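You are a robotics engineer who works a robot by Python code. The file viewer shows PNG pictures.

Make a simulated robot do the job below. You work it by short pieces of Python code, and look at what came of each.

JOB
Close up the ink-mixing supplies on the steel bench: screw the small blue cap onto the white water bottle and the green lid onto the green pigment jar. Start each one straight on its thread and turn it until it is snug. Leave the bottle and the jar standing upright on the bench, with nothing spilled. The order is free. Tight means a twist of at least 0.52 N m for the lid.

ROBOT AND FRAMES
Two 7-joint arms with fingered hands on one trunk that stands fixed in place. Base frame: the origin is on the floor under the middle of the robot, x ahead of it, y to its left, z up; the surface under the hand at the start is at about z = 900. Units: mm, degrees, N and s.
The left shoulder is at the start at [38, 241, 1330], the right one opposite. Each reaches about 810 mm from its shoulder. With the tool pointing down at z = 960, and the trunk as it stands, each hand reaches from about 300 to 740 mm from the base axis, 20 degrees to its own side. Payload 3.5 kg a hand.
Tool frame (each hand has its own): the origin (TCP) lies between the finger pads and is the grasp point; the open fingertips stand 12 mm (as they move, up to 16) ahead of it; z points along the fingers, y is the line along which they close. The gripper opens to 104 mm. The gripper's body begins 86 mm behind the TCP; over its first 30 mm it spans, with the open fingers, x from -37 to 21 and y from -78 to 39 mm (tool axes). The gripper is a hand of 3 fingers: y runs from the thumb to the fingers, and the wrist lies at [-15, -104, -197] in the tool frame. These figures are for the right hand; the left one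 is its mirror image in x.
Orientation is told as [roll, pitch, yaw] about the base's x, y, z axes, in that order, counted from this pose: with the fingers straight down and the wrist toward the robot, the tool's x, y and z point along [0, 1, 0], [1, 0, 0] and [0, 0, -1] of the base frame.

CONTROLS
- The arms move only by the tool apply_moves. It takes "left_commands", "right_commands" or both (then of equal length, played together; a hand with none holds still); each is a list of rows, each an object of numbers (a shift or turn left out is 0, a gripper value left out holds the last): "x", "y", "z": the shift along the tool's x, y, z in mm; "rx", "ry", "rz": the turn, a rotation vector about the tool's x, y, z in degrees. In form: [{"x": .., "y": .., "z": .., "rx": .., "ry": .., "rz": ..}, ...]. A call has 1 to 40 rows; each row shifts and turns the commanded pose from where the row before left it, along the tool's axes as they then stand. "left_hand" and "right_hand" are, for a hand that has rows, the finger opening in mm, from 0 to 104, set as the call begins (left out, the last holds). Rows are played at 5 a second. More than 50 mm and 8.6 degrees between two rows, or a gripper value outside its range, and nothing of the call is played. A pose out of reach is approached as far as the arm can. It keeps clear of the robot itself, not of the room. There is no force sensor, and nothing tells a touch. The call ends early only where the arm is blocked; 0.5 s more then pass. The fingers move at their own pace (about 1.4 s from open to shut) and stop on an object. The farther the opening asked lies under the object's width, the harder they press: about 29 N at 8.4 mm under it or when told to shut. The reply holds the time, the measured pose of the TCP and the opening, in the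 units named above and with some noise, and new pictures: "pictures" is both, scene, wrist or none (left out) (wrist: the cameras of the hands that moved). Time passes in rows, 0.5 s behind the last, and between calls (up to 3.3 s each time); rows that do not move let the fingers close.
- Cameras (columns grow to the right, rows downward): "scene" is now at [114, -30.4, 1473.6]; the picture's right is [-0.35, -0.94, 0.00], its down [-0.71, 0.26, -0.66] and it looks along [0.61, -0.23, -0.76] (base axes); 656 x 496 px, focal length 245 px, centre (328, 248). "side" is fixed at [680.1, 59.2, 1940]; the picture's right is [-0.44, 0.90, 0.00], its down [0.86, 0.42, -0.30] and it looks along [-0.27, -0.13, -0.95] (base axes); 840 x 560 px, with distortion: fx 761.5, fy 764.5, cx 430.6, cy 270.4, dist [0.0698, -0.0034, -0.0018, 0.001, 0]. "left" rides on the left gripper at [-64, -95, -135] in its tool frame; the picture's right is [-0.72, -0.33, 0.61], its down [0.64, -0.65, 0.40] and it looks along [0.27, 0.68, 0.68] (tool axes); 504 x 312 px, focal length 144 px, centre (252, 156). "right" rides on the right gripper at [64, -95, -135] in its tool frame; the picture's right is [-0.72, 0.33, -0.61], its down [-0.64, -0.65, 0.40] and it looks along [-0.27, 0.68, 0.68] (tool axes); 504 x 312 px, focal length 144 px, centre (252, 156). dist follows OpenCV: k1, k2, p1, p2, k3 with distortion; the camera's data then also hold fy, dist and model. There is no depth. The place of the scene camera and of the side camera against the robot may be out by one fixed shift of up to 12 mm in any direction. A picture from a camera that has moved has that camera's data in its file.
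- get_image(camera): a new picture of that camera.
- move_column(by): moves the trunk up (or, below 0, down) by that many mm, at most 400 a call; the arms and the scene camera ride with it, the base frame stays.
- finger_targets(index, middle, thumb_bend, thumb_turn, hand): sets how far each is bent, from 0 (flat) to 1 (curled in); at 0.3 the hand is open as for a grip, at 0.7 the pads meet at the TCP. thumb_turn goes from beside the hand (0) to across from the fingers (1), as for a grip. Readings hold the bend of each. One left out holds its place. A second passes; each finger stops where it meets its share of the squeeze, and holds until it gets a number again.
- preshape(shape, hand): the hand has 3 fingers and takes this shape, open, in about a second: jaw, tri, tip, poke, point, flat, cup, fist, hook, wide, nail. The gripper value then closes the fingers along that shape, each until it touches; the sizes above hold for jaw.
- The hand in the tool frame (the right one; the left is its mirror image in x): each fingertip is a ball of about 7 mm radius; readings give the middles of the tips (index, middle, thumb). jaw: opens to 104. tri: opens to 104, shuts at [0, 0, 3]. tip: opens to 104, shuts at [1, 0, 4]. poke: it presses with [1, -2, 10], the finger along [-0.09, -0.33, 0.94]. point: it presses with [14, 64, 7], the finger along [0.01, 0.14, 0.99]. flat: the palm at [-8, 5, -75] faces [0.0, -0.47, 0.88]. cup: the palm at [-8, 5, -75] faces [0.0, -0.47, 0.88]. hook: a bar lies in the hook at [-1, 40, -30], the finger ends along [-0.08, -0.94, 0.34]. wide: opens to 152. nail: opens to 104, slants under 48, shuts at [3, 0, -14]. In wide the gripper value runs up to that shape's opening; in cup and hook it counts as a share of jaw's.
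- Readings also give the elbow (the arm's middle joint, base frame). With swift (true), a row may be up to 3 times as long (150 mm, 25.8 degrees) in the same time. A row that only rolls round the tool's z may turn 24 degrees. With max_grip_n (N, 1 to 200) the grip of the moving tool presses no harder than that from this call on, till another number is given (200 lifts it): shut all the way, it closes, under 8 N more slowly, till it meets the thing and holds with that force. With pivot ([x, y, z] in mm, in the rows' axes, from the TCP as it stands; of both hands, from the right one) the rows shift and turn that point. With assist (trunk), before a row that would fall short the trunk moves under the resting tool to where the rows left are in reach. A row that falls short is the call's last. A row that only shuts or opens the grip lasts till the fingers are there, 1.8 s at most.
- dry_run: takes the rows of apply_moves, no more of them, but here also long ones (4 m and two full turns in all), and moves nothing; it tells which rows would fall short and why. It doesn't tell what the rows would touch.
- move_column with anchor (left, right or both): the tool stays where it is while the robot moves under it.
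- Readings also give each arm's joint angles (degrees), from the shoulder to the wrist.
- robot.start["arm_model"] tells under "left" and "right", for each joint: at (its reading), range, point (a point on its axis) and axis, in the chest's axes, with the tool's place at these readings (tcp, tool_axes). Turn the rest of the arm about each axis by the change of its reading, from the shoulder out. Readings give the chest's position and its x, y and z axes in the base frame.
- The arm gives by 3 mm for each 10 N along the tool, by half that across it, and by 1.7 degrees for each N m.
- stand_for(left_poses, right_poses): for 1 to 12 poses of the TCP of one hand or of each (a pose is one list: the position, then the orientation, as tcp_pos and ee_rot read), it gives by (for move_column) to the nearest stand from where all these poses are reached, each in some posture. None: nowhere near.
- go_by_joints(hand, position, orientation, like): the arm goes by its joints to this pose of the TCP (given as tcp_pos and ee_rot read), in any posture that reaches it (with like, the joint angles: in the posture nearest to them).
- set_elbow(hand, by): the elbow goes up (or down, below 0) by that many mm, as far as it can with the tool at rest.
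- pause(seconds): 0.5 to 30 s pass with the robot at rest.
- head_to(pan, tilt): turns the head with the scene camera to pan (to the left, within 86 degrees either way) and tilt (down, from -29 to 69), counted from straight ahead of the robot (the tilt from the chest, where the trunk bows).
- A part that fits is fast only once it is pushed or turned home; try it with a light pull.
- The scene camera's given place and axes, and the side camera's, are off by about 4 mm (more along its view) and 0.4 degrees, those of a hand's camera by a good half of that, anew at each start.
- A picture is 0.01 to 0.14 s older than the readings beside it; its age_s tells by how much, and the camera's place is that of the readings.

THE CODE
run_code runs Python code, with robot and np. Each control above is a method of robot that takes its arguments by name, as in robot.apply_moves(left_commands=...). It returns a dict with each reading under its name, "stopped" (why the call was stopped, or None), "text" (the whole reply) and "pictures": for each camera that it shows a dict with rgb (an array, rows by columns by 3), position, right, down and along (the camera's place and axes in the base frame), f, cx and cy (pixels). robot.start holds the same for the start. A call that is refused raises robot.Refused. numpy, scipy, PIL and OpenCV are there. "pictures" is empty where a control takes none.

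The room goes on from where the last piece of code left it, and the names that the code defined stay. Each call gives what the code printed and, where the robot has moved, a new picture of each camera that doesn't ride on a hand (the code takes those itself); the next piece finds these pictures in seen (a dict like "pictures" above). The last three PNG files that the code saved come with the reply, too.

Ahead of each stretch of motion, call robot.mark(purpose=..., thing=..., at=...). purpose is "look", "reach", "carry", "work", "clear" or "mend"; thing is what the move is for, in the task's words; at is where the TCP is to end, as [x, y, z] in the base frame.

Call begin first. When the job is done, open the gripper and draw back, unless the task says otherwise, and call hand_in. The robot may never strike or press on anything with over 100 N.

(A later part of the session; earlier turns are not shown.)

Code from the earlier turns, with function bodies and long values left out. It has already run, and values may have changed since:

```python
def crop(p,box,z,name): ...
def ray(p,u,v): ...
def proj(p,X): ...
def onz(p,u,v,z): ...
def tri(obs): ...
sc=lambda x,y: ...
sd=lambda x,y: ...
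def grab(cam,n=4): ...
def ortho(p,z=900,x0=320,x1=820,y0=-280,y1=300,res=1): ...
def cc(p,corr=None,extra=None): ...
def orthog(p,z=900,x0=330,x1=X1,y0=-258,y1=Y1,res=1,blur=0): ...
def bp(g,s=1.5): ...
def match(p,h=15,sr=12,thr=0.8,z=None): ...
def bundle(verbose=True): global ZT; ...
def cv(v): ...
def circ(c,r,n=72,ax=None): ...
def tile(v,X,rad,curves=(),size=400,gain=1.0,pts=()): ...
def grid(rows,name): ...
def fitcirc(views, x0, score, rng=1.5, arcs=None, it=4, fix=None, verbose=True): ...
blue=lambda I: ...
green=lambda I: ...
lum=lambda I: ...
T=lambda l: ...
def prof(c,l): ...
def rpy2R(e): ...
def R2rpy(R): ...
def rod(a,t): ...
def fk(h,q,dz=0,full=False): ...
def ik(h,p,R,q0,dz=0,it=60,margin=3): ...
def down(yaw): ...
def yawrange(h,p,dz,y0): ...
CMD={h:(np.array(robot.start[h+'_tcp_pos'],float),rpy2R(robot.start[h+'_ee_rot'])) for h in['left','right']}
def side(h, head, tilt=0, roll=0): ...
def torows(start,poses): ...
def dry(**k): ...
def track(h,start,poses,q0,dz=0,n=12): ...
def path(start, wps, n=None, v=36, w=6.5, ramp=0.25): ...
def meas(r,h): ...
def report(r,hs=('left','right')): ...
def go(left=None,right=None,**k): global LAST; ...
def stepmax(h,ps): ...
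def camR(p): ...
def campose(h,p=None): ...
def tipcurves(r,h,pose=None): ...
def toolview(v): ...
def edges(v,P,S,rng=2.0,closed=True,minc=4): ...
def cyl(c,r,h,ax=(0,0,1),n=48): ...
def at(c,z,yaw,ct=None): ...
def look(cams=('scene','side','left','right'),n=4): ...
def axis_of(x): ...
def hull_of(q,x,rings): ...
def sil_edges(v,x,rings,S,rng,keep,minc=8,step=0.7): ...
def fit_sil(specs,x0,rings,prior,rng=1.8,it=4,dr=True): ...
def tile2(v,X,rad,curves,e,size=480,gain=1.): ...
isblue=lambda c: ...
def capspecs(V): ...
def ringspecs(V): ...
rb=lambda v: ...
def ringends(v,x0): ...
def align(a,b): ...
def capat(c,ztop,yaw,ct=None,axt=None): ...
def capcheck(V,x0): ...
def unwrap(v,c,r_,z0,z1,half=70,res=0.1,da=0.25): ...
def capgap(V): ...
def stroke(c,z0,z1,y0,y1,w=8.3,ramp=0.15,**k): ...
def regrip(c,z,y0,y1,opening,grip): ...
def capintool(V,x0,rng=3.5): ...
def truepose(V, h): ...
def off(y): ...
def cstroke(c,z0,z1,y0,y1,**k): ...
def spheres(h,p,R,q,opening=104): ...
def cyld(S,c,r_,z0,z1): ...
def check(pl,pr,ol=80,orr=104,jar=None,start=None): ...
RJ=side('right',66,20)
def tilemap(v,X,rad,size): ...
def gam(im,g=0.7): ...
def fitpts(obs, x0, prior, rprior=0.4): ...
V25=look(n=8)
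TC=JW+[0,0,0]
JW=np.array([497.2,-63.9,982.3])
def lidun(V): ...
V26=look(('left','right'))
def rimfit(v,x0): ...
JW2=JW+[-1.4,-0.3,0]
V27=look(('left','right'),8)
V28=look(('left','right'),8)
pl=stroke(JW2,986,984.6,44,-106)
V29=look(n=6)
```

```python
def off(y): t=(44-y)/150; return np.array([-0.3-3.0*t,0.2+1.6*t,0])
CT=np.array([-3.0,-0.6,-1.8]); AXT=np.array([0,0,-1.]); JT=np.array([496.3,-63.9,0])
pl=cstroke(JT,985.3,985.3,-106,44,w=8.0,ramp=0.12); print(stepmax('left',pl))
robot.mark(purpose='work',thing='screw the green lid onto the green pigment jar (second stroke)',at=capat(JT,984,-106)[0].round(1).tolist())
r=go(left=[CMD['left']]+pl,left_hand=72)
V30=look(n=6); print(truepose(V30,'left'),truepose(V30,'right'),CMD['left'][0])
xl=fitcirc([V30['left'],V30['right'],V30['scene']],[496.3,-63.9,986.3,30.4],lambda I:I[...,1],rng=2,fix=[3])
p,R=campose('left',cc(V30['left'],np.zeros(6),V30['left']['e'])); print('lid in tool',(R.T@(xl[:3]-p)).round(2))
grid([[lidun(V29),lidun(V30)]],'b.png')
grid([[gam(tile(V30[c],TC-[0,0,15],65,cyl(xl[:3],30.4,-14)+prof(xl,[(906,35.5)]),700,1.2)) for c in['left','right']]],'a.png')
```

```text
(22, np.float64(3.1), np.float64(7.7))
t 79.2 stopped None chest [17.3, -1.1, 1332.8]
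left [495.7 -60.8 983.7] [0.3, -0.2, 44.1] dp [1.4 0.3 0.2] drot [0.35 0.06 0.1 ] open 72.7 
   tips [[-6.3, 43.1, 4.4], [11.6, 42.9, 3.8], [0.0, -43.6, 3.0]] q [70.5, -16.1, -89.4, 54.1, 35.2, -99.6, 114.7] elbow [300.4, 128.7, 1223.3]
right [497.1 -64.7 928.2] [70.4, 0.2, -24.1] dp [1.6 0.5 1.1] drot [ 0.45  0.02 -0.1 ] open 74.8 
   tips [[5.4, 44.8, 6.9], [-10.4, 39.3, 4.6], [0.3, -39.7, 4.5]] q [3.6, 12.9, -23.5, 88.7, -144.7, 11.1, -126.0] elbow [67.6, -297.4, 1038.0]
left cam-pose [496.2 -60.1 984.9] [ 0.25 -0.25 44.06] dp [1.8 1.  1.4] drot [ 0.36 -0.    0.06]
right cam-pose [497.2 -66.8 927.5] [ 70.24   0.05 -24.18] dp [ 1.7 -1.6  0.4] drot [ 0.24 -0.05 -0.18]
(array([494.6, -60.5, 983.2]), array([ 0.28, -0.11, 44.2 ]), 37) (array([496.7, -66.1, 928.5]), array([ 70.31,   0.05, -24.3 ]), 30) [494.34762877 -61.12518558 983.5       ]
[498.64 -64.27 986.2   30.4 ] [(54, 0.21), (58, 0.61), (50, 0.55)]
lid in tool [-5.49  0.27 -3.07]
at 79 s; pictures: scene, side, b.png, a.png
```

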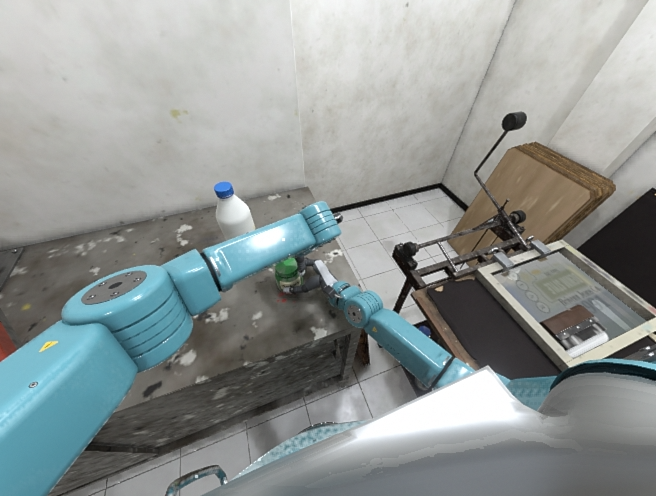

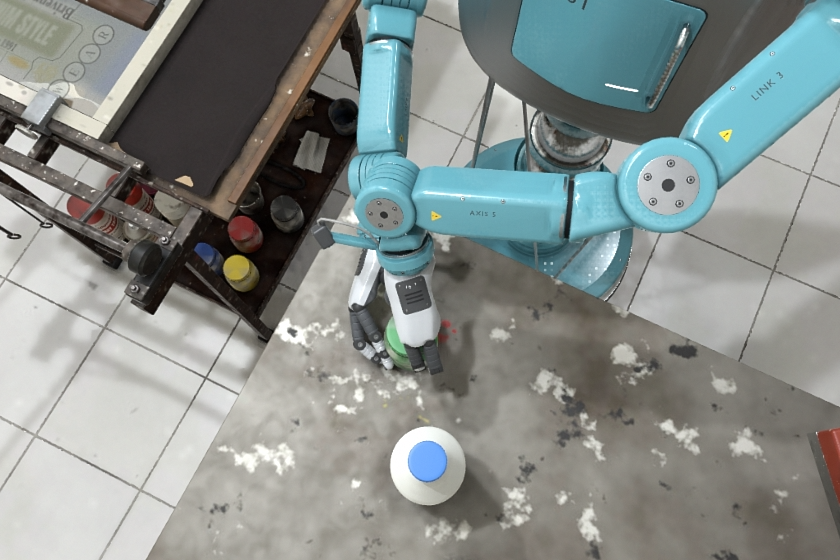

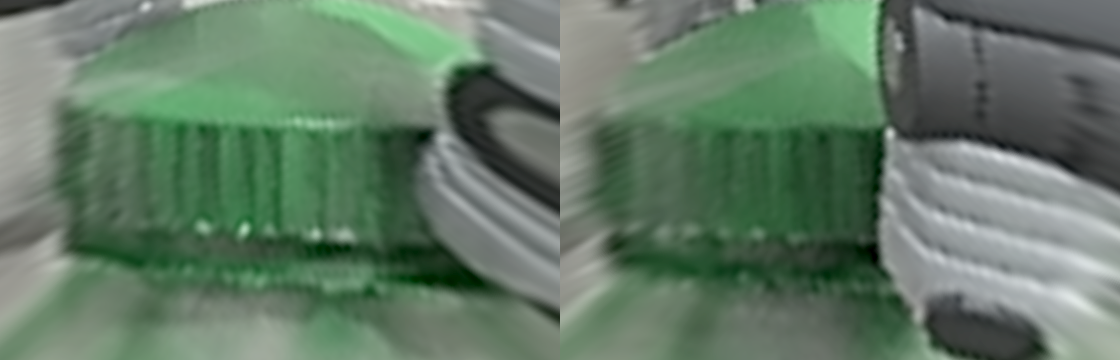

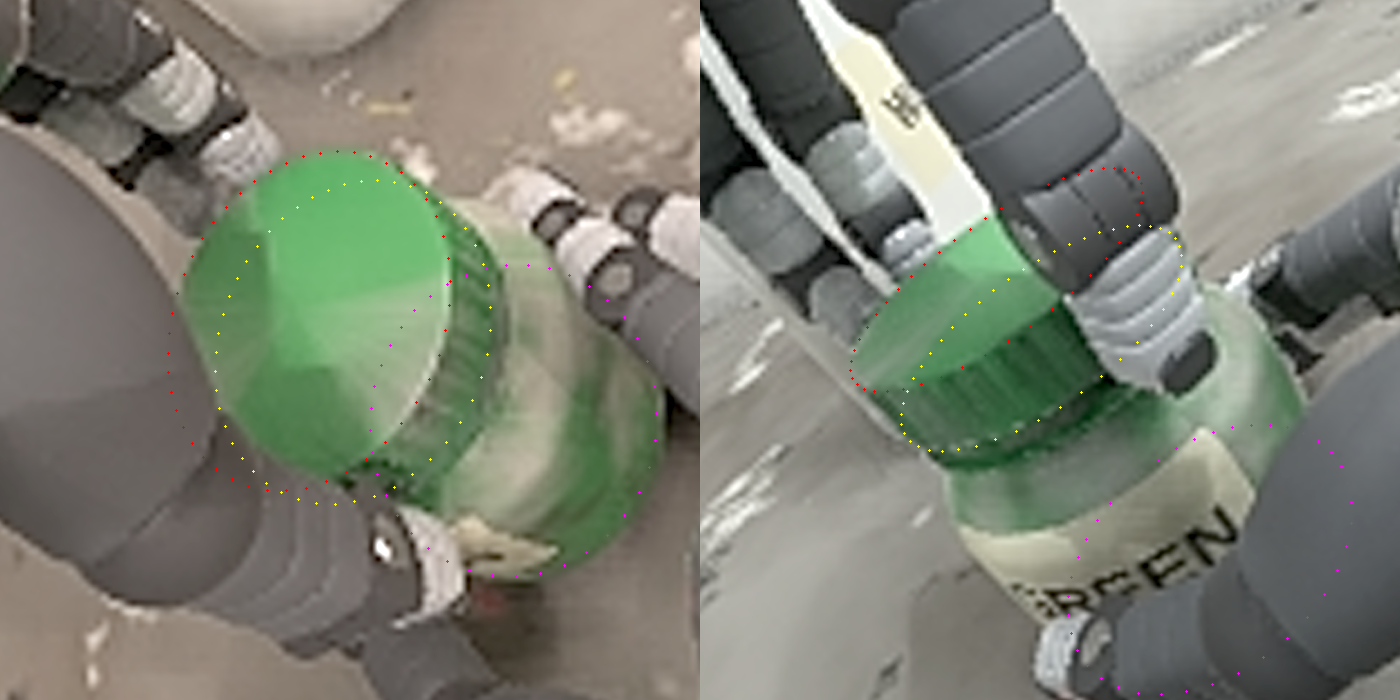

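```python
JT=np.array([498.4,-64.9,0])
r=go(left=cstroke(JT,986,986,44,44)*2,right=[CMD['right']]*2,left_hand=0,right_hand=0,max_grip_n=200)
r=go(left=cstroke(JT,986,984.2,44,-71))
V31=look(n=6); print(truepose(V31,'left'),truepose(V31,'right'),CMD['left'][0])
grid([[lidun(V30),lidun(V31)]],'b.png')
grid([[gam(tile(V31[c],TC-[0,0,15],65,[],700,1.2)) for c in['left','right']]],'a.png')
```

```text
t 80.1 stopped None chest [17.3, -0.9, 1332.8]
left [498.8 -60.8 983.8] [0.2, -0.1, 44.2] dp [ 2.4  1.3 -0.4] drot [0.21 0.07 0.2 ] open 57.0 
   tips [[-6.1, 34.6, 4.2], [10.8, 33.6, 4.9], [0.2, -39.3, 3.4]] q [70.6, -16.6, -89.4, 53.0, 35.1, -99.1, 114.3] elbow [297.6, 129.5, 1226.5]
right [497.  -64.6 928.3] [70.4, 0.1, -24.1] dp [1.5 0.6 1.2] drot [ 0.41 -0.07 -0.1 ] open 73.6 
   tips [[5.4, 44.8, 6.9], [-12.1, 40.2, 4.3], [0.3, -39.7, 4.5]] q [3.6, 12.9, -23.5, 88.7, -144.6, 10.9, -126.1] elbow [66.6, -297.4, 1037.5]
t 84.2 stopped None chest [17.7, -0.8, 1331.2]
left [501.3 -61.8 983.7] [0.2, 0.0, -69.9] dp [2.5 1.3 1.3] drot [ 0.07 -0.19  1.1 ] open 46.4 
   tips [[-4.2, 32.9, 4.0], [11.4, 29.8, 3.4], [-4.7, -35.0, 3.7]] q [76.7, 10.4, -94.3, 70.4, 84.2, -41.4, -11.7] elbow [327.2, 264.5, 1245.1]
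right [496.9 -64.8 927.9] [70.3, 0.1, -25.0] dp [1.4 0.4 0.8] drot [ 0.31 -0.03 -1.  ] open 73.5 
   tips [[5.4, 44.8, 6.9], [-9.8, 39.2, 4.0], [1.1, -39.1, 4.1]] q [2.8, 11.7, -22.2, 89.4, -145.9, 11.6, -126.2] elbow [65.5, -287.8, 1034.0]
left cam-pose [501.7 -63.2 983.6] [  0.15  -0.18 -69.96] dp [ 2.8 -0.1  1.2] drot [-0.12 -0.2   1.04]
right cam-pose [496.5 -67.4 927.3] [ 70.21   0.06 -25.13] dp [ 1.  -2.2  0.2] drot [ 0.22 -0.03 -1.13]
(array([503.5, -63.1, 982.5]), array([  0.24,  -0.17, -69.8 ]), 5) (array([496.4, -66.1, 928.1]), array([ 70.34,  -0.  , -25.01]), 31) [498.83189662 -63.06394002 982.4       ]
at 84 s; pictures: scene, side, b.png, a.png
```

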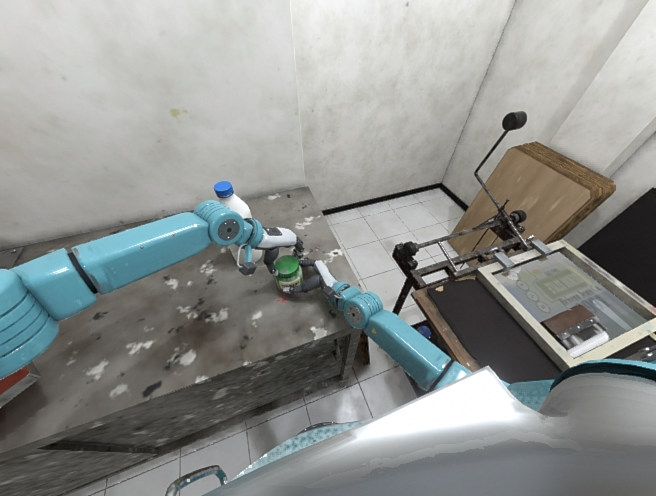

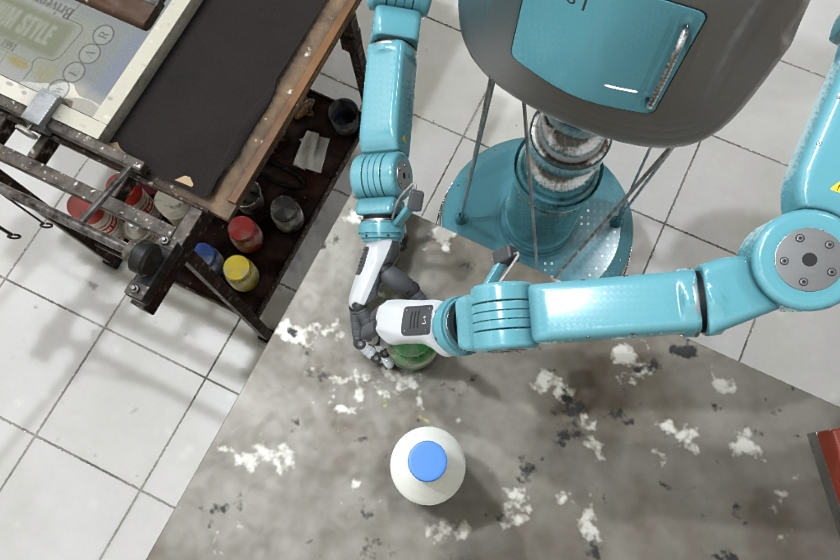

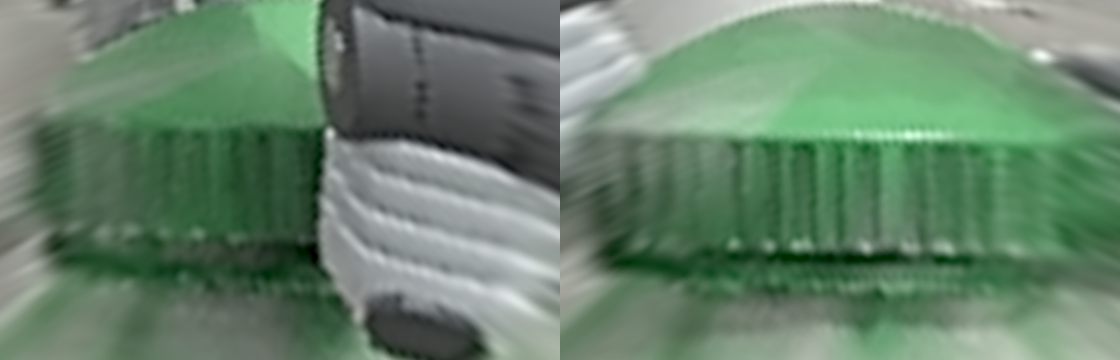

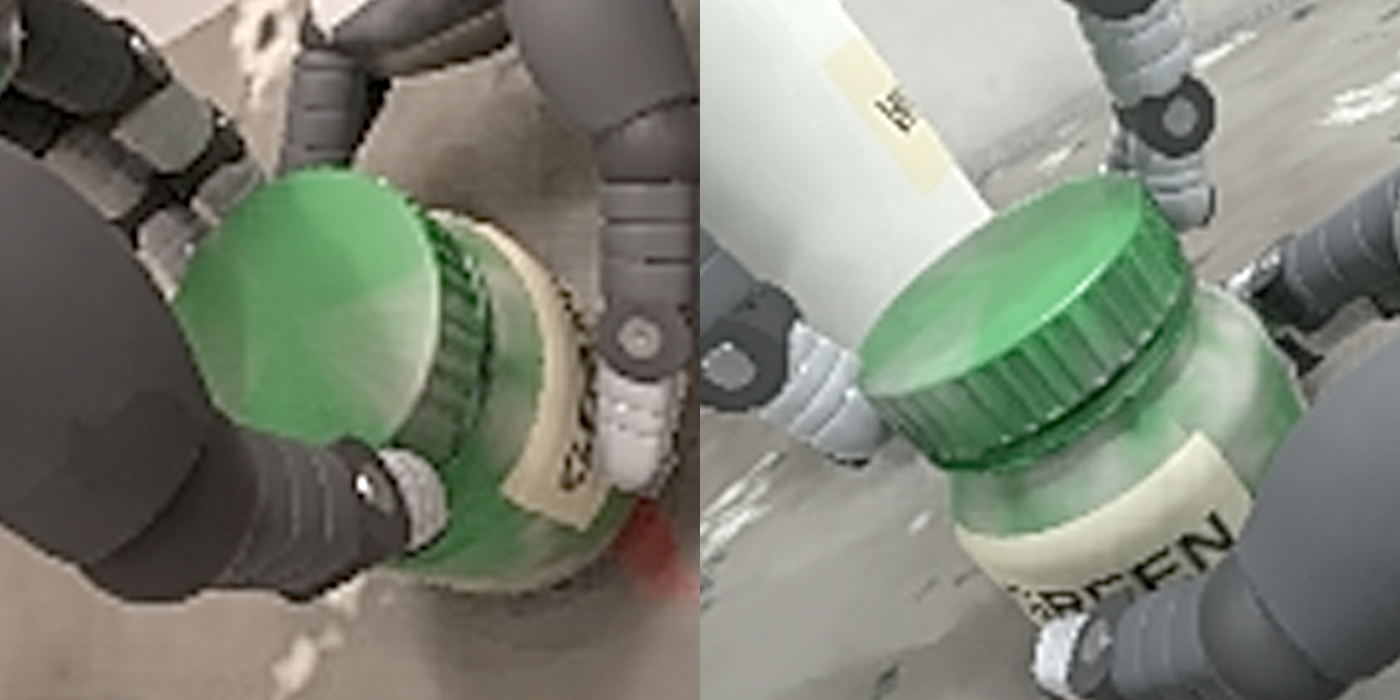

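```python
r=go(left=cstroke(JT,984.2,984.1,-71,-79,w=4.5,ramp=0.05))
V32=look(('left','right'),n=6); print(truepose(V32,'left'),truepose(V32,'right'))
def lidun2(V):
    U,z,a=unwrap(V['right'],JT,30.4,958,992,half=70,res=0.125); U2,z,a=unwrap(V['right'],JT,35.5,935,958,half=70,res=0.125); return gam(np.clip(np.vstack([U,U2])*1.15,0,255).astype(np.uint8))
grid([[lidun2(V30),lidun2(V31),lidun2(V32)]],'b.png')
grid([[gam(tile(V32[c],TC-[0,0,15],65,[],700,1.2)) for c in['left','right']]],'a.png')
```

```text
t 85.1 stopped None chest [17.8, -1.0, 1331.2]
left [501.8 -62.1 983.4] [0.0, -0.1, -77.8] dp [3.1 1.3 1.1] drot [-0.1  -0.02  1.2 ] open 46.0 
   tips [[-4.5, 33.3, 4.3], [11.4, 29.8, 3.4], [-1.6, -34.3, 3.1]] q [75.1, 8.7, -90.7, 64.8, 92.4, -45.6, -28.4] elbow [327.9, 256.2, 1235.5]
right [497.4 -66.1 928. ] [70.3, 0.0, -25.4] dp [ 1.9 -0.9  0.9] drot [ 0.27 -0.13 -1.4 ] open 73.6 
   tips [[6.2, 43.0, 6.9], [-9.8, 39.2, 4.0], [1.1, -39.1, 4.1]] q [2.5, 11.3, -21.7, 89.5, -146.3, 11.6, -126.3] elbow [62.2, -290.4, 1031.8]
left cam-pose [501.6 -64.5 984.1] [ -0.03  -0.18 -77.87] dp [ 2.9 -1.1  1.8] drot [-0.18 -0.01  1.13]
right cam-pose [496.3 -68.9 927.5] [ 70.24  -0.08 -25.36] dp [ 0.9 -3.7  0.4] drot [ 0.19 -0.17 -1.36]
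(array([504.4, -64.3, 982.5]), array([  0.05,  -0.14, -77.74]), 7) (array([496.8, -67.6, 928.1]), array([ 70.35,  -0.07, -25.4 ]), 31)
at 85 s; pictures: scene, side, b.png, a.png
```

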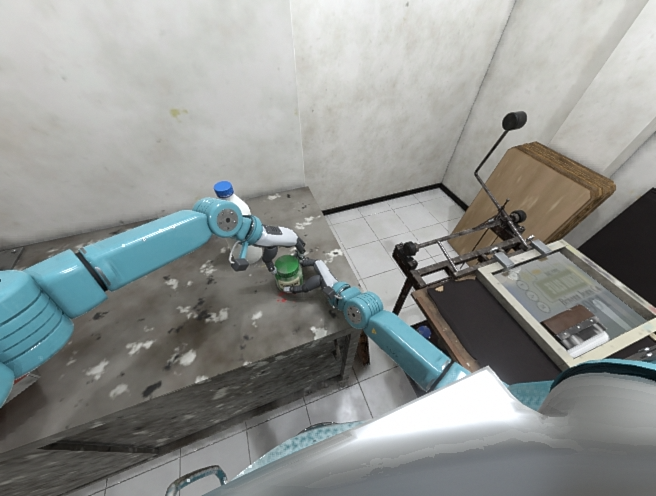

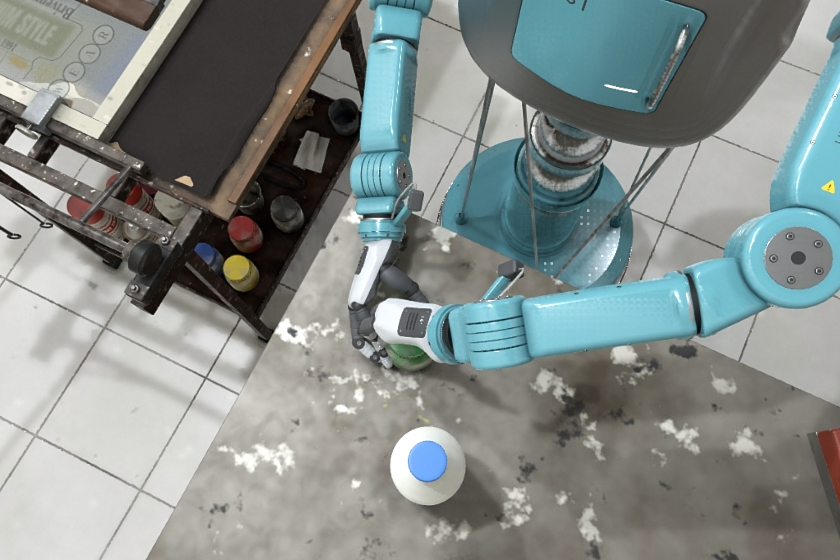

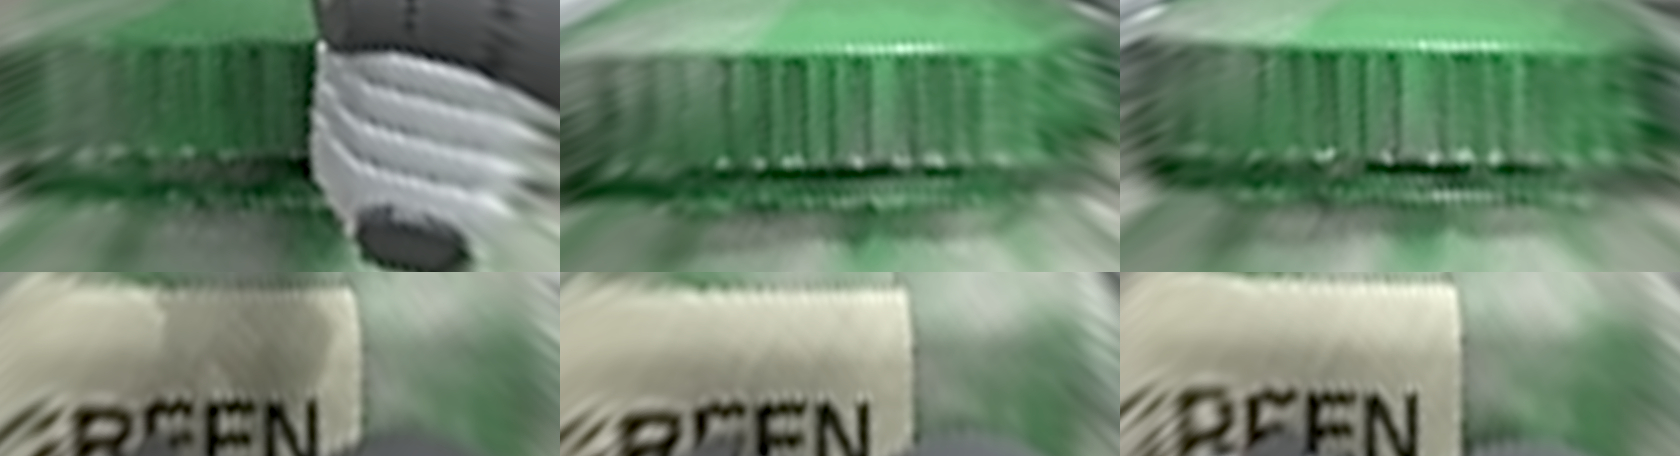

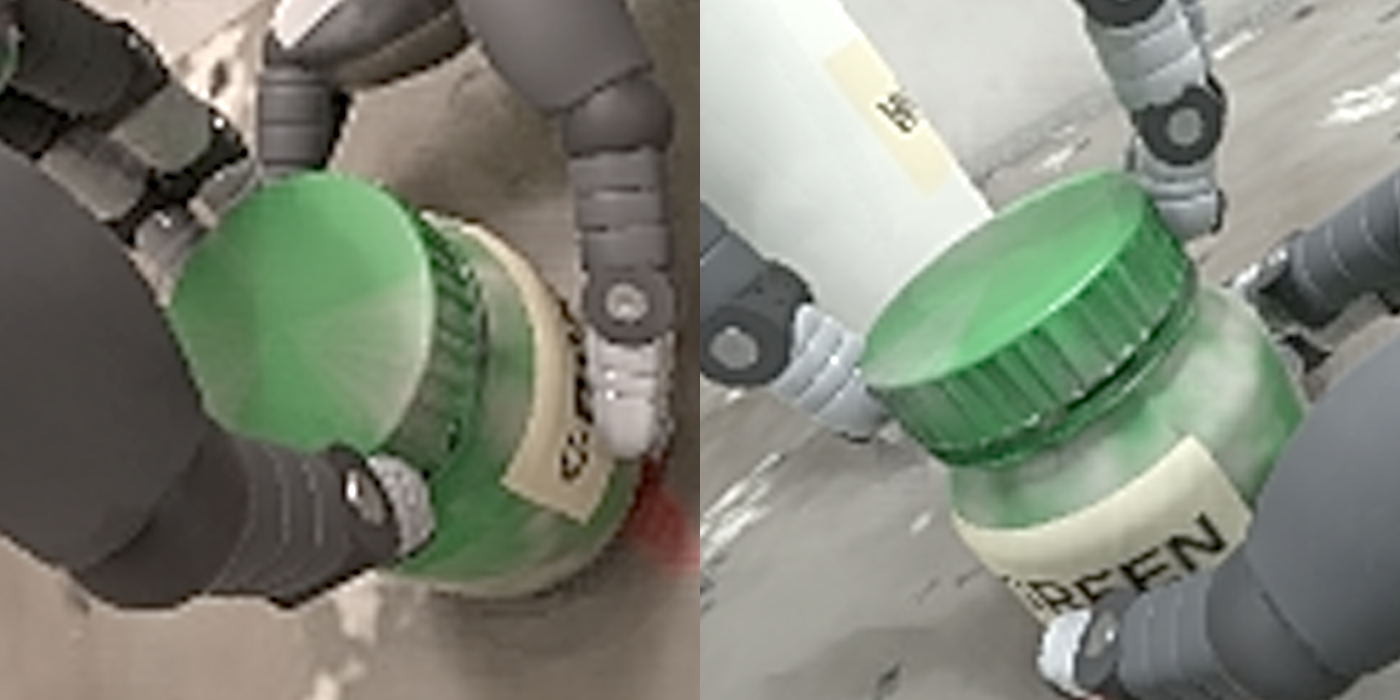

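```python
JT2=JT+[-2.5,1.0,0]
a=cstroke(JT+[-1.2,0.5,0],984.1,984.1,-83.5,-83.5)+cstroke(JT2,984.0,984.0,-88,-88)
r=go(left=a)
V33=look(('left','right'),n=6); print(truepose(V33,'left'),truepose(V33,'right'))
grid([[lidun2(V31),lidun2(V32),lidun2(V33)]],'b.png')
grid([[gam(tile(V33[c],TC-[0,0,15],65,[],700,1.2)) for c in['left','right']]],'a.png')
```

```text
t 86.2 stopped None chest [17.8, -1.0, 1331.2]
left [499.5 -63.8 984.3] [0.2, 0.0, -86.4] dp [ 3.5 -1.   2.1] drot [ 0.01 -0.2   1.6 ] open 45.6 
   tips [[-4.5, 33.3, 4.3], [12.5, 31.0, 4.1], [0.0, -34.2, 3.5]] q [73.8, 6.7, -87.4, 59.9, 97.8, -50.9, -42.8] elbow [323.2, 248.4, 1231.0]
right [495.9 -67.  927.7] [70.2, 0.2, -25.5] dp [ 0.4 -1.8  0.6] drot [ 0.27  0.1  -1.5 ] open 73.7 
   tips [[6.2, 43.0, 6.9], [-10.6, 38.9, 3.3], [1.1, -39.1, 4.1]] q [2.3, 10.9, -21.4, 89.5, -146.7, 11.9, -126.3] elbow [61.8, -287.2, 1032.5]
left cam-pose [498.6 -64.5 983.2] [  0.12  -0.21 -86.5 ] dp [ 2.6 -1.7  1. ] drot [-0.21 -0.13  1.5 ]
right cam-pose [497.3 -69.5 926.1] [ 70.23  -0.01 -25.57] dp [ 1.8 -4.3 -1. ] drot [ 0.2  -0.11 -1.57]
(array([501.8, -65.1, 982.9]), array([  0.22,  -0.15, -86.28]), 10) (array([496.5, -67.4, 927.7]), array([ 70.29,   0.02, -25.59]), 30)
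at 86 s; pictures: scene, side, b.png, a.png
```

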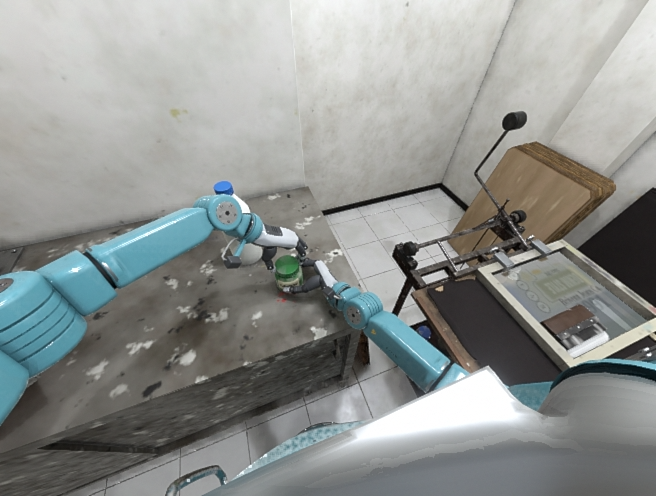

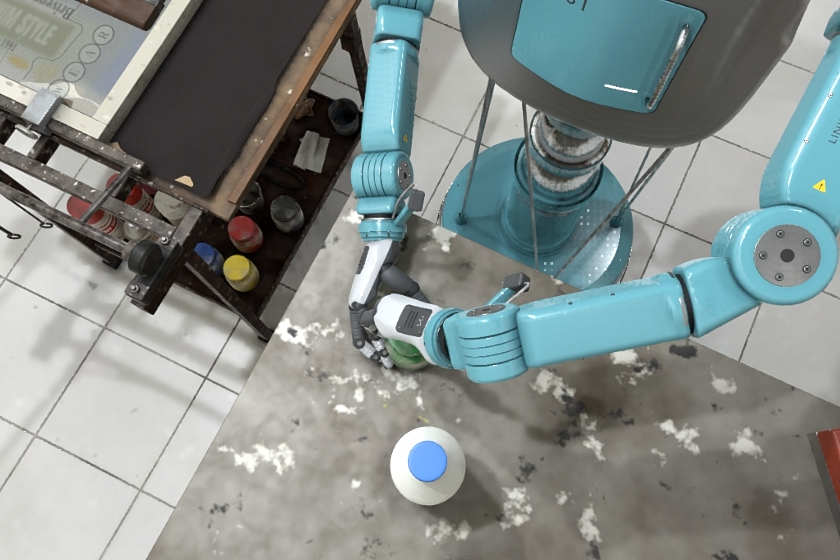

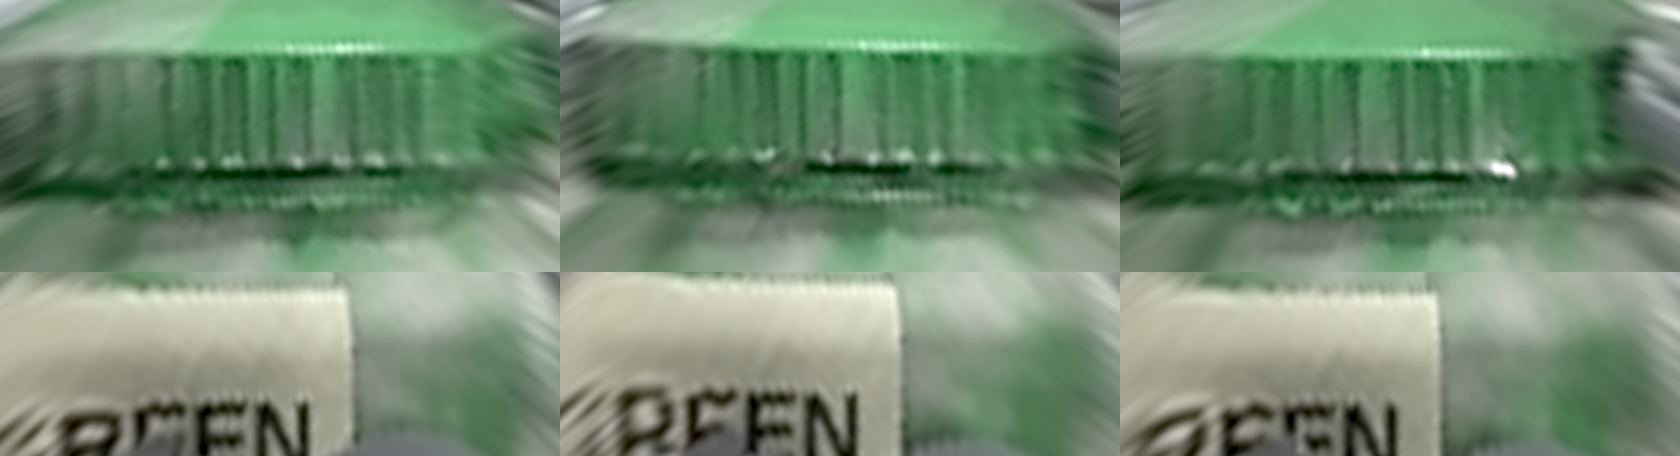

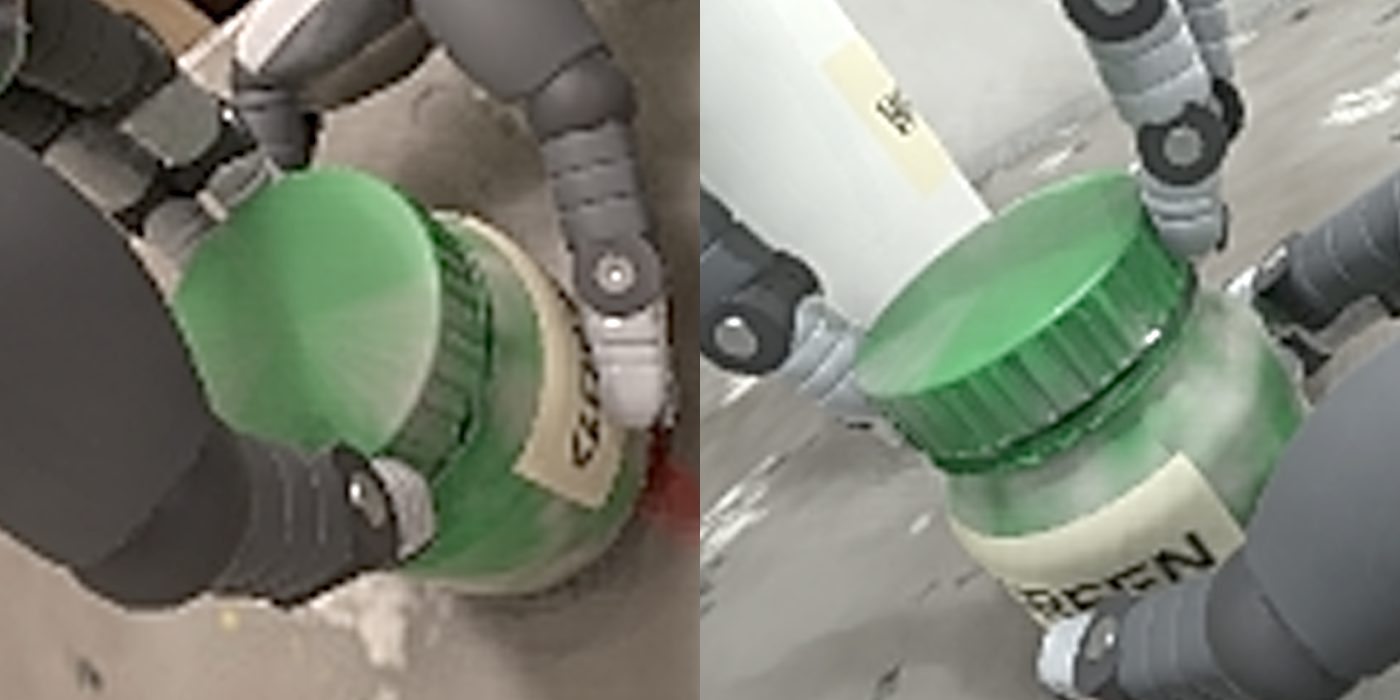

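```python
pL,RL=CMD['left']; pR=CMD['right'][0]
GH=np.array([648.5,-193.,929.5])
pl=path(CMD['left'],[(pL+[-2,2,60],down(-84)),([470,30,1110],down(-50)),([450,170,1160],down(-10))],n=18,ramp=0.25)
pr=[CMD['right']]*3+path(CMD['right'],[(pR+[2,-2,10],RJ),(pR+[28,-23,18],RJ),(GH+[-26,22,16],RJ),(GH+[-2,2,8],RJ),(GH,RJ)],n=16,ramp=0.3)
print(stepmax('left',pl),stepmax('right',pr)); check(pl[::2],pr[::2],80,70,jar=JT)
rr=dry(left=pl+[pl[-1]],right=pr)
assert 'every row' in rr['text']
robot.mark(purpose='clear',thing='green lid',at=[450,170,1160])
r=go(left=[CMD['left']],left_hand=80)
robot.mark(purpose='carry',thing='green pigment jar back to its place on the bench',at=GH.tolist())
r=go(left=pl,right=pr)
V34=look(n=6); print(truepose(V34,'left'),truepose(V34,'right'))
JH=np.array([650,-193.,984.5])
xl=fitcirc([V34['side'],V34['right'],V34['scene']],[*JH,30.4],lambda I:I[...,1]-I[...,0],rng=3,fix=[3])
cur=cyl(xl[:3],30.4,-14)+prof(xl,[(952,35.5),(906,35.5)])
grid([[gam(tile(V34[c],JH-[0,0,40],70,cur,500,1.1)) for c in['side','right','scene']]],'a.png')
```

```text
(18, np.float64(24.4), np.float64(6.3)) (19, np.float64(19.3), np.float64(0.0))
0 LR 17 L(bottle,jar,bench) (68, 2, 77) R (101, -4, 9) ik [0, 0] [496. -63. 987.] [495. -65. 927.]
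1 LR 47 L(bottle,jar,bench) (79, 29, 112) R (101, -4, 9) ik [0, 0] [ 495.  -62. 1022.] [495. -65. 927.]
2 LR 78 L(bottle,jar,bench) (103, 67, 151) R (101, -2, 17) ik [0, 0] [ 491.  -54. 1061.] [497. -67. 936.]
3 LR 104 L(bottle,jar,bench) (107, 93, 177) R (101, -19, 25) ik [0, 0] [ 482.  -20. 1087.] [512. -79. 944.]
4 LR 139 L(bottle,jar,bench) (91, 113, 196) R (108, -23, 27) ik [0, 0] [ 472.   23. 1106.] [ 542. -104.  945.]
5 LR 197 L(bottle,jar,bench) (94, 142, 215) R (124, 14, 27) ik [0, 0] [ 464.   62. 1125.] [ 572. -128.  945.]
6 LR 268 L(bottle,jar,bench) (115, 181, 232) R (132, 52, 27) ik [0, 0] [ 458.  105. 1142.] [ 601. -153.  945.]
7 LR 341 L(bottle,jar,bench) (141, 222, 244) R (145, 89, 26) ik [0, 0] [ 453.  146. 1154.] [ 630. -177.  945.]
8 LR 383 L(bottle,jar,bench) (158, 243, 249) R (156, 111, 19) ik [0, 0] [ 450.  167. 1159.] [ 647. -191.  937.]
9 LR 380 L(bottle,jar,bench) (158, 243, 249) R (157, 113, 11) ik [0, 0] [ 450.  167. 1159.] [ 648. -193.  930.]
every row is in reach
left fingertips at the last pose, as now bent (base frame): [[483.0, 159.0, 1157.0], [484.0, 176.0, 1157.0], [417.0, 176.0, 1158.0]]
right fingertips at the last pose, as now bent (base frame): [[691.0, -202.0, 931.0], [684.0, -209.0, 916.0], [614.0, -173.0, 927.0]]
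t 87.5 stopped None chest [17.8, -1.0, 1331.2]
left [498.4 -64.2 983.1] [0.0, 0.2, -87.8] dp [ 2.4 -1.4  0.9] drot [0.2  0.01 0.2 ] open 79.6 
   tips [[-5.5, 46.5, 3.8], [10.7, 46.7, 3.5], [-0.3, -49.1, 2.8]] q [73.7, 6.3, -87.1, 59.1, 98.5, -52.0, -44.8] elbow [325.2, 246.5, 1230.4]
right [495.5 -64.  927.1] [70.2, 0.4, -24.0] dp [0.  1.2 0. ] drot [ 0.35  0.28 -0.  ] open 73.7 
   tips [[7.2, 43.0, 7.2], [-10.0, 38.6, 4.4], [0.1, -38.6, 4.1]] q [3.4, 12.7, -23.1, 89.3, -144.9, 11.9, -125.9] elbow [69.5, -294.1, 1031.1]
t 91.6 stopped None chest [18.3, -0.8, 1332.9]
left [ 451.8  169.2 1161.8] [0.0, 0.1, -10.2] dp [ 1.8 -0.8  1.8] drot [ 0.02  0.1  -0.2 ] open 79.5 
   tips [[-5.5, 46.5, 3.8], [10.7, 46.7, 3.5], [-0.3, -49.1, 2.8]] q [102.1, 52.2, -95.0, 125.4, 62.1, -72.9, 68.5] elbow [243.0, 458.3, 1361.4]
right [ 648.6 -192.8  929. ] [69.9, 0.2, -24.2] dp [ 0.1  0.2 -0.5] drot [-0.01  0.22 -0.2 ] open 67.6 
   tips [[5.7, 43.1, 7.0], [-12.3, 40.1, 3.5], [0.6, -36.5, 4.0]] q [55.1, 27.0, -92.7, 38.8, -125.5, -24.7, -79.5] elbow [259.8, -349.8, 1155.8]
left cam-pose [ 452.2  168.6 1162.2] [ -0.12  -0.04 -10.31] dp [ 2.2 -1.4  2.2] drot [-0.13 -0.02 -0.31]
right cam-pose [ 648.8 -194.1  927.4] [ 69.91   0.03 -24.29] dp [ 0.3 -1.1 -2.1] drot [-0.07  0.07 -0.29]
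(array([ 452.3,  170.4, 1161. ]), array([ -0.09,   0.02, -10.14]), 72) (array([ 648.5, -192.7,  927.8]), array([ 70.05,  -0.03, -24.32]), 14)
[ 650.4  -191.86  985.18   30.4 ] [(62, 0.15), (72, 0.2), (68, 0.1)]
at 92 s; pictures: scene, side, a.png
```

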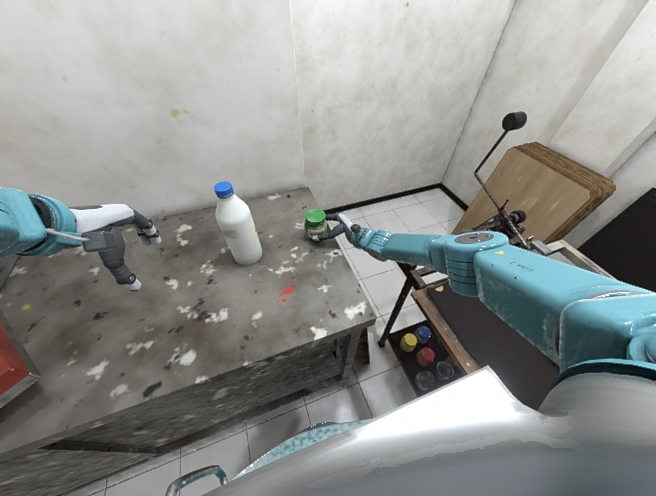

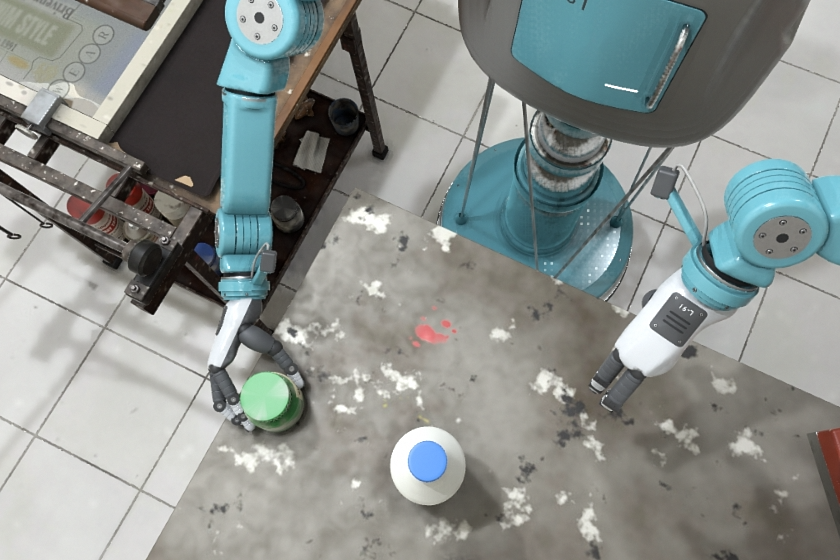

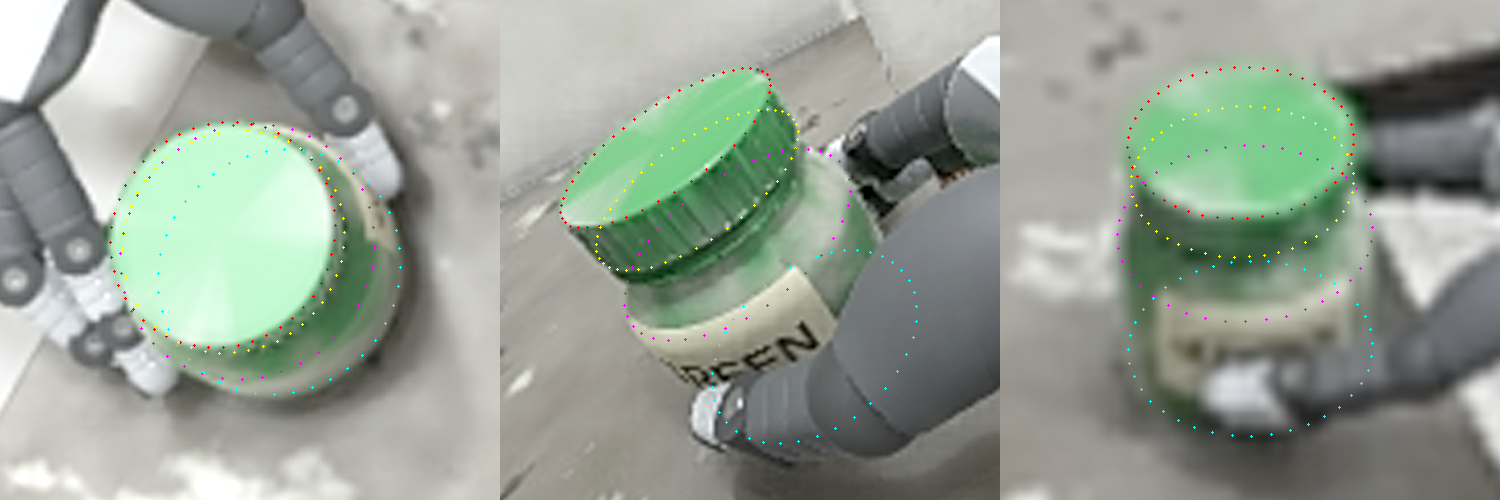

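```python
pR=CMD['right'][0]
pr=path(CMD['right'],[(pR-RJ[:,2]*65,RJ),([570,-290,1040],RJ)],v=30,ramp=0.3)
robot.mark(purpose='clear',thing='green pigment jar',at=[570,-290,1040])
r=go(right=[CMD['right']],right_hand=104)
r=go(right=pr)
V35=look(n=6); print(truepose(V35,'left'),truepose(V35,'right'))
xl=fitcirc([V35['side'],V35['right'],V35['scene'],V35['left']],xl,lambda I:I[...,1]-I[...,0],rng=2,fix=[3])
xb=fitcirc([V35['side'],V35['scene'],V35['left']],[640,30.5,1149,20],lambda I:I[...,2]-I[...,0],rng=2)
cur=cyl(xl[:3],30.4,-14)+prof(xl,[(906,35.5)]); cb=cyl(xb[:3],20,-15)+prof(xb,[(1072,41.5),(907,41)])
grid([[gam(tile(V35[c],JH-[0,0,40],80,cur,460,1.1),.85) for c in['side','right','scene']],[tile(V35['side'],[640,31,1050],80,cb,460),tile(V35['left'],[640,31,1135],45,[],460),tile(V35['scene'],[640,31,1030],150,cb,460)]],'a.png')
```

```text
t 93.1 stopped None chest [18.4, -0.8, 1332.9]
left [ 452.   169.1 1161.7] [0.1, 0.1, -10.2] dp [ 2.  -0.9  1.7] drot [ 0.12  0.08 -0.2 ] open 79.5 
   tips [[-5.5, 46.5, 3.8], [10.7, 46.7, 3.5], [-0.3, -49.1, 2.8]] q [102.2, 52.1, -95.0, 125.4, 62.1, -72.9, 68.4] elbow [243.0, 458.3, 1361.4]
right [ 648.4 -191.7  926. ] [69.8, 0.2, -24.3] dp [-0.1  1.3 -3.5] drot [-0.1   0.26 -0.3 ] open 99.6 
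   tips [[6.4, 58.2, 2.6], [-11.2, 59.4, 4.6], [1.1, -59.5, 0.8]] q [55.0, 27.0, -92.5, 38.9, -125.4, -24.6, -79.7] elbow [259.2, -352.9, 1159.0]
t 95.2 stopped None chest [18.3, -0.8, 1332.9]
left [ 451.9  169.1 1161.7] [0.1, 0.2, -10.2] dp [ 1.9 -0.9  1.7] drot [ 0.13  0.18 -0.2 ] open 79.5 
   tips [[-5.5, 46.5, 3.8], [10.7, 46.7, 3.5], [-0.3, -49.1, 2.8]] q [102.1, 52.1, -95.0, 125.4, 62.1, -72.9, 68.4] elbow [243.0, 458.3, 1361.4]
right [ 571.4 -292.4 1039.1] [69.8, 0.2, -24.4] dp [ 1.4 -2.4 -0.9] drot [-0.1   0.26 -0.4 ] open 99.2 
   tips [[6.6, 57.1, 2.4], [-11.2, 59.4, 4.6], [0.2, -60.3, 0.6]] q [53.1, 63.1, -81.2, 84.8, -118.0, -12.1, -91.5] elbow [167.4, -499.1, 1229.4]
left cam-pose [ 452.3  168.5 1162.1] [ -0.1   -0.03 -10.34] dp [ 2.3 -1.5  2.1] drot [-0.1  -0.01 -0.34]
right cam-pose [ 569.7 -293.3 1037.7] [ 69.8    0.18 -24.29] dp [-0.3 -3.3 -2.3] drot [-0.11  0.25 -0.29]
(array([ 452.4,  170.4, 1160.9]), array([ -0.04,   0.02, -10.19]), 71) (array([ 570.1, -292. , 1038.3]), array([ 69.82,   0.13, -24.45]), 34)
[ 651.24 -191.04  985.01   30.4 ] [(62, 0.1), (71, 0.2), (71, 0.1), (64, 0.15)]
[ 640.11   29.74 1150.07   19.8 ] [(72, 0.1), (71, 0.2), (70, 0.1)]
at 95 s; pictures: scene, side, a.png
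```

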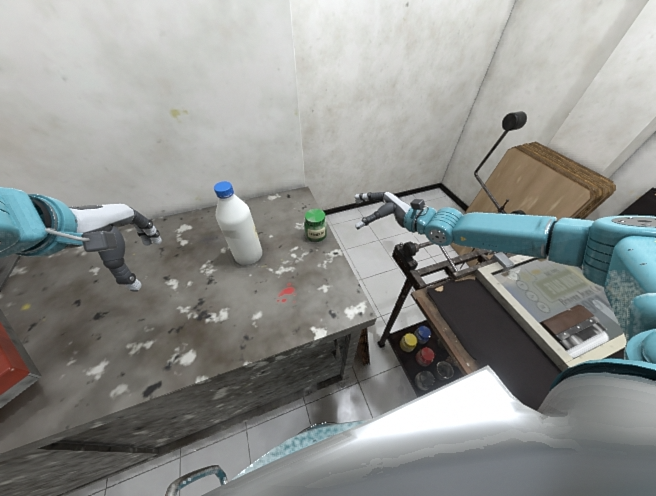

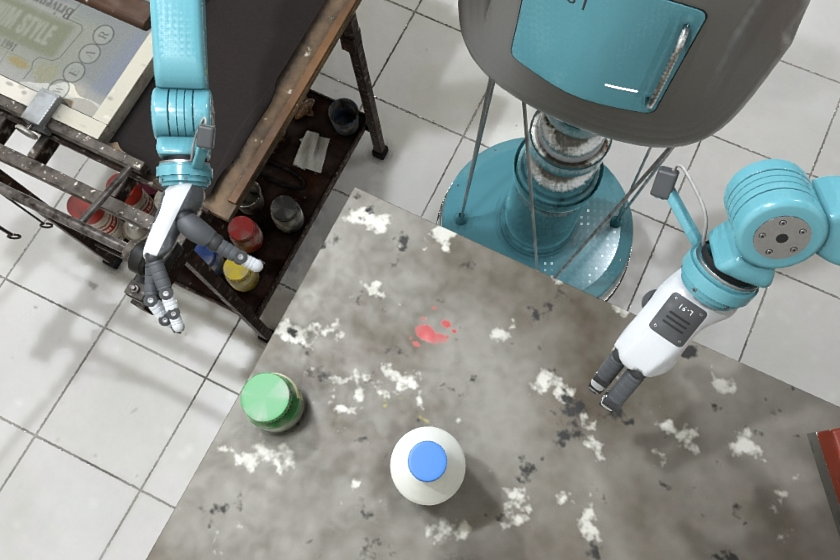

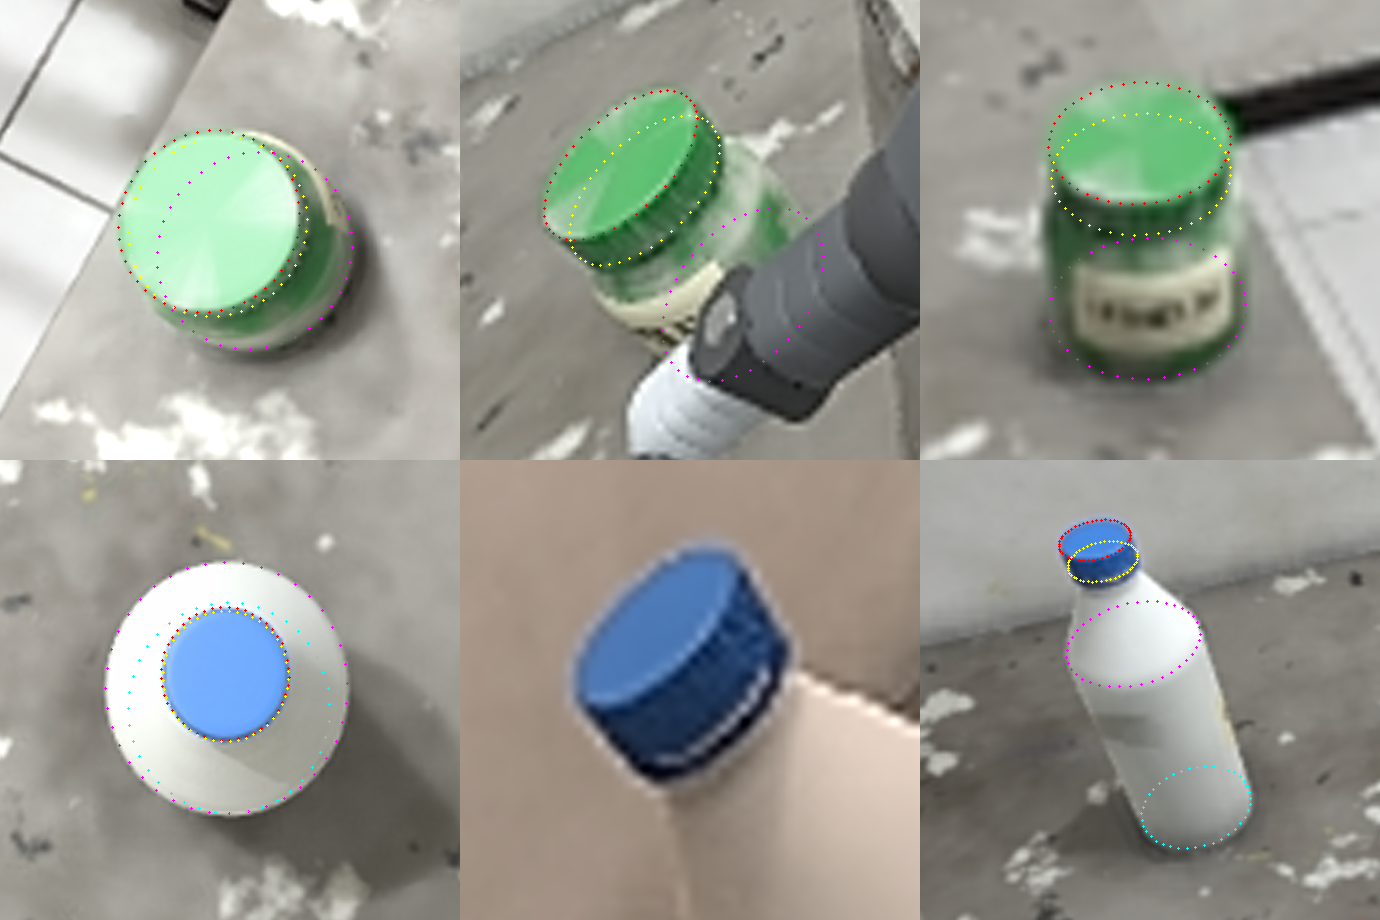

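Request:
hand_in()

```text
Handed in.
```

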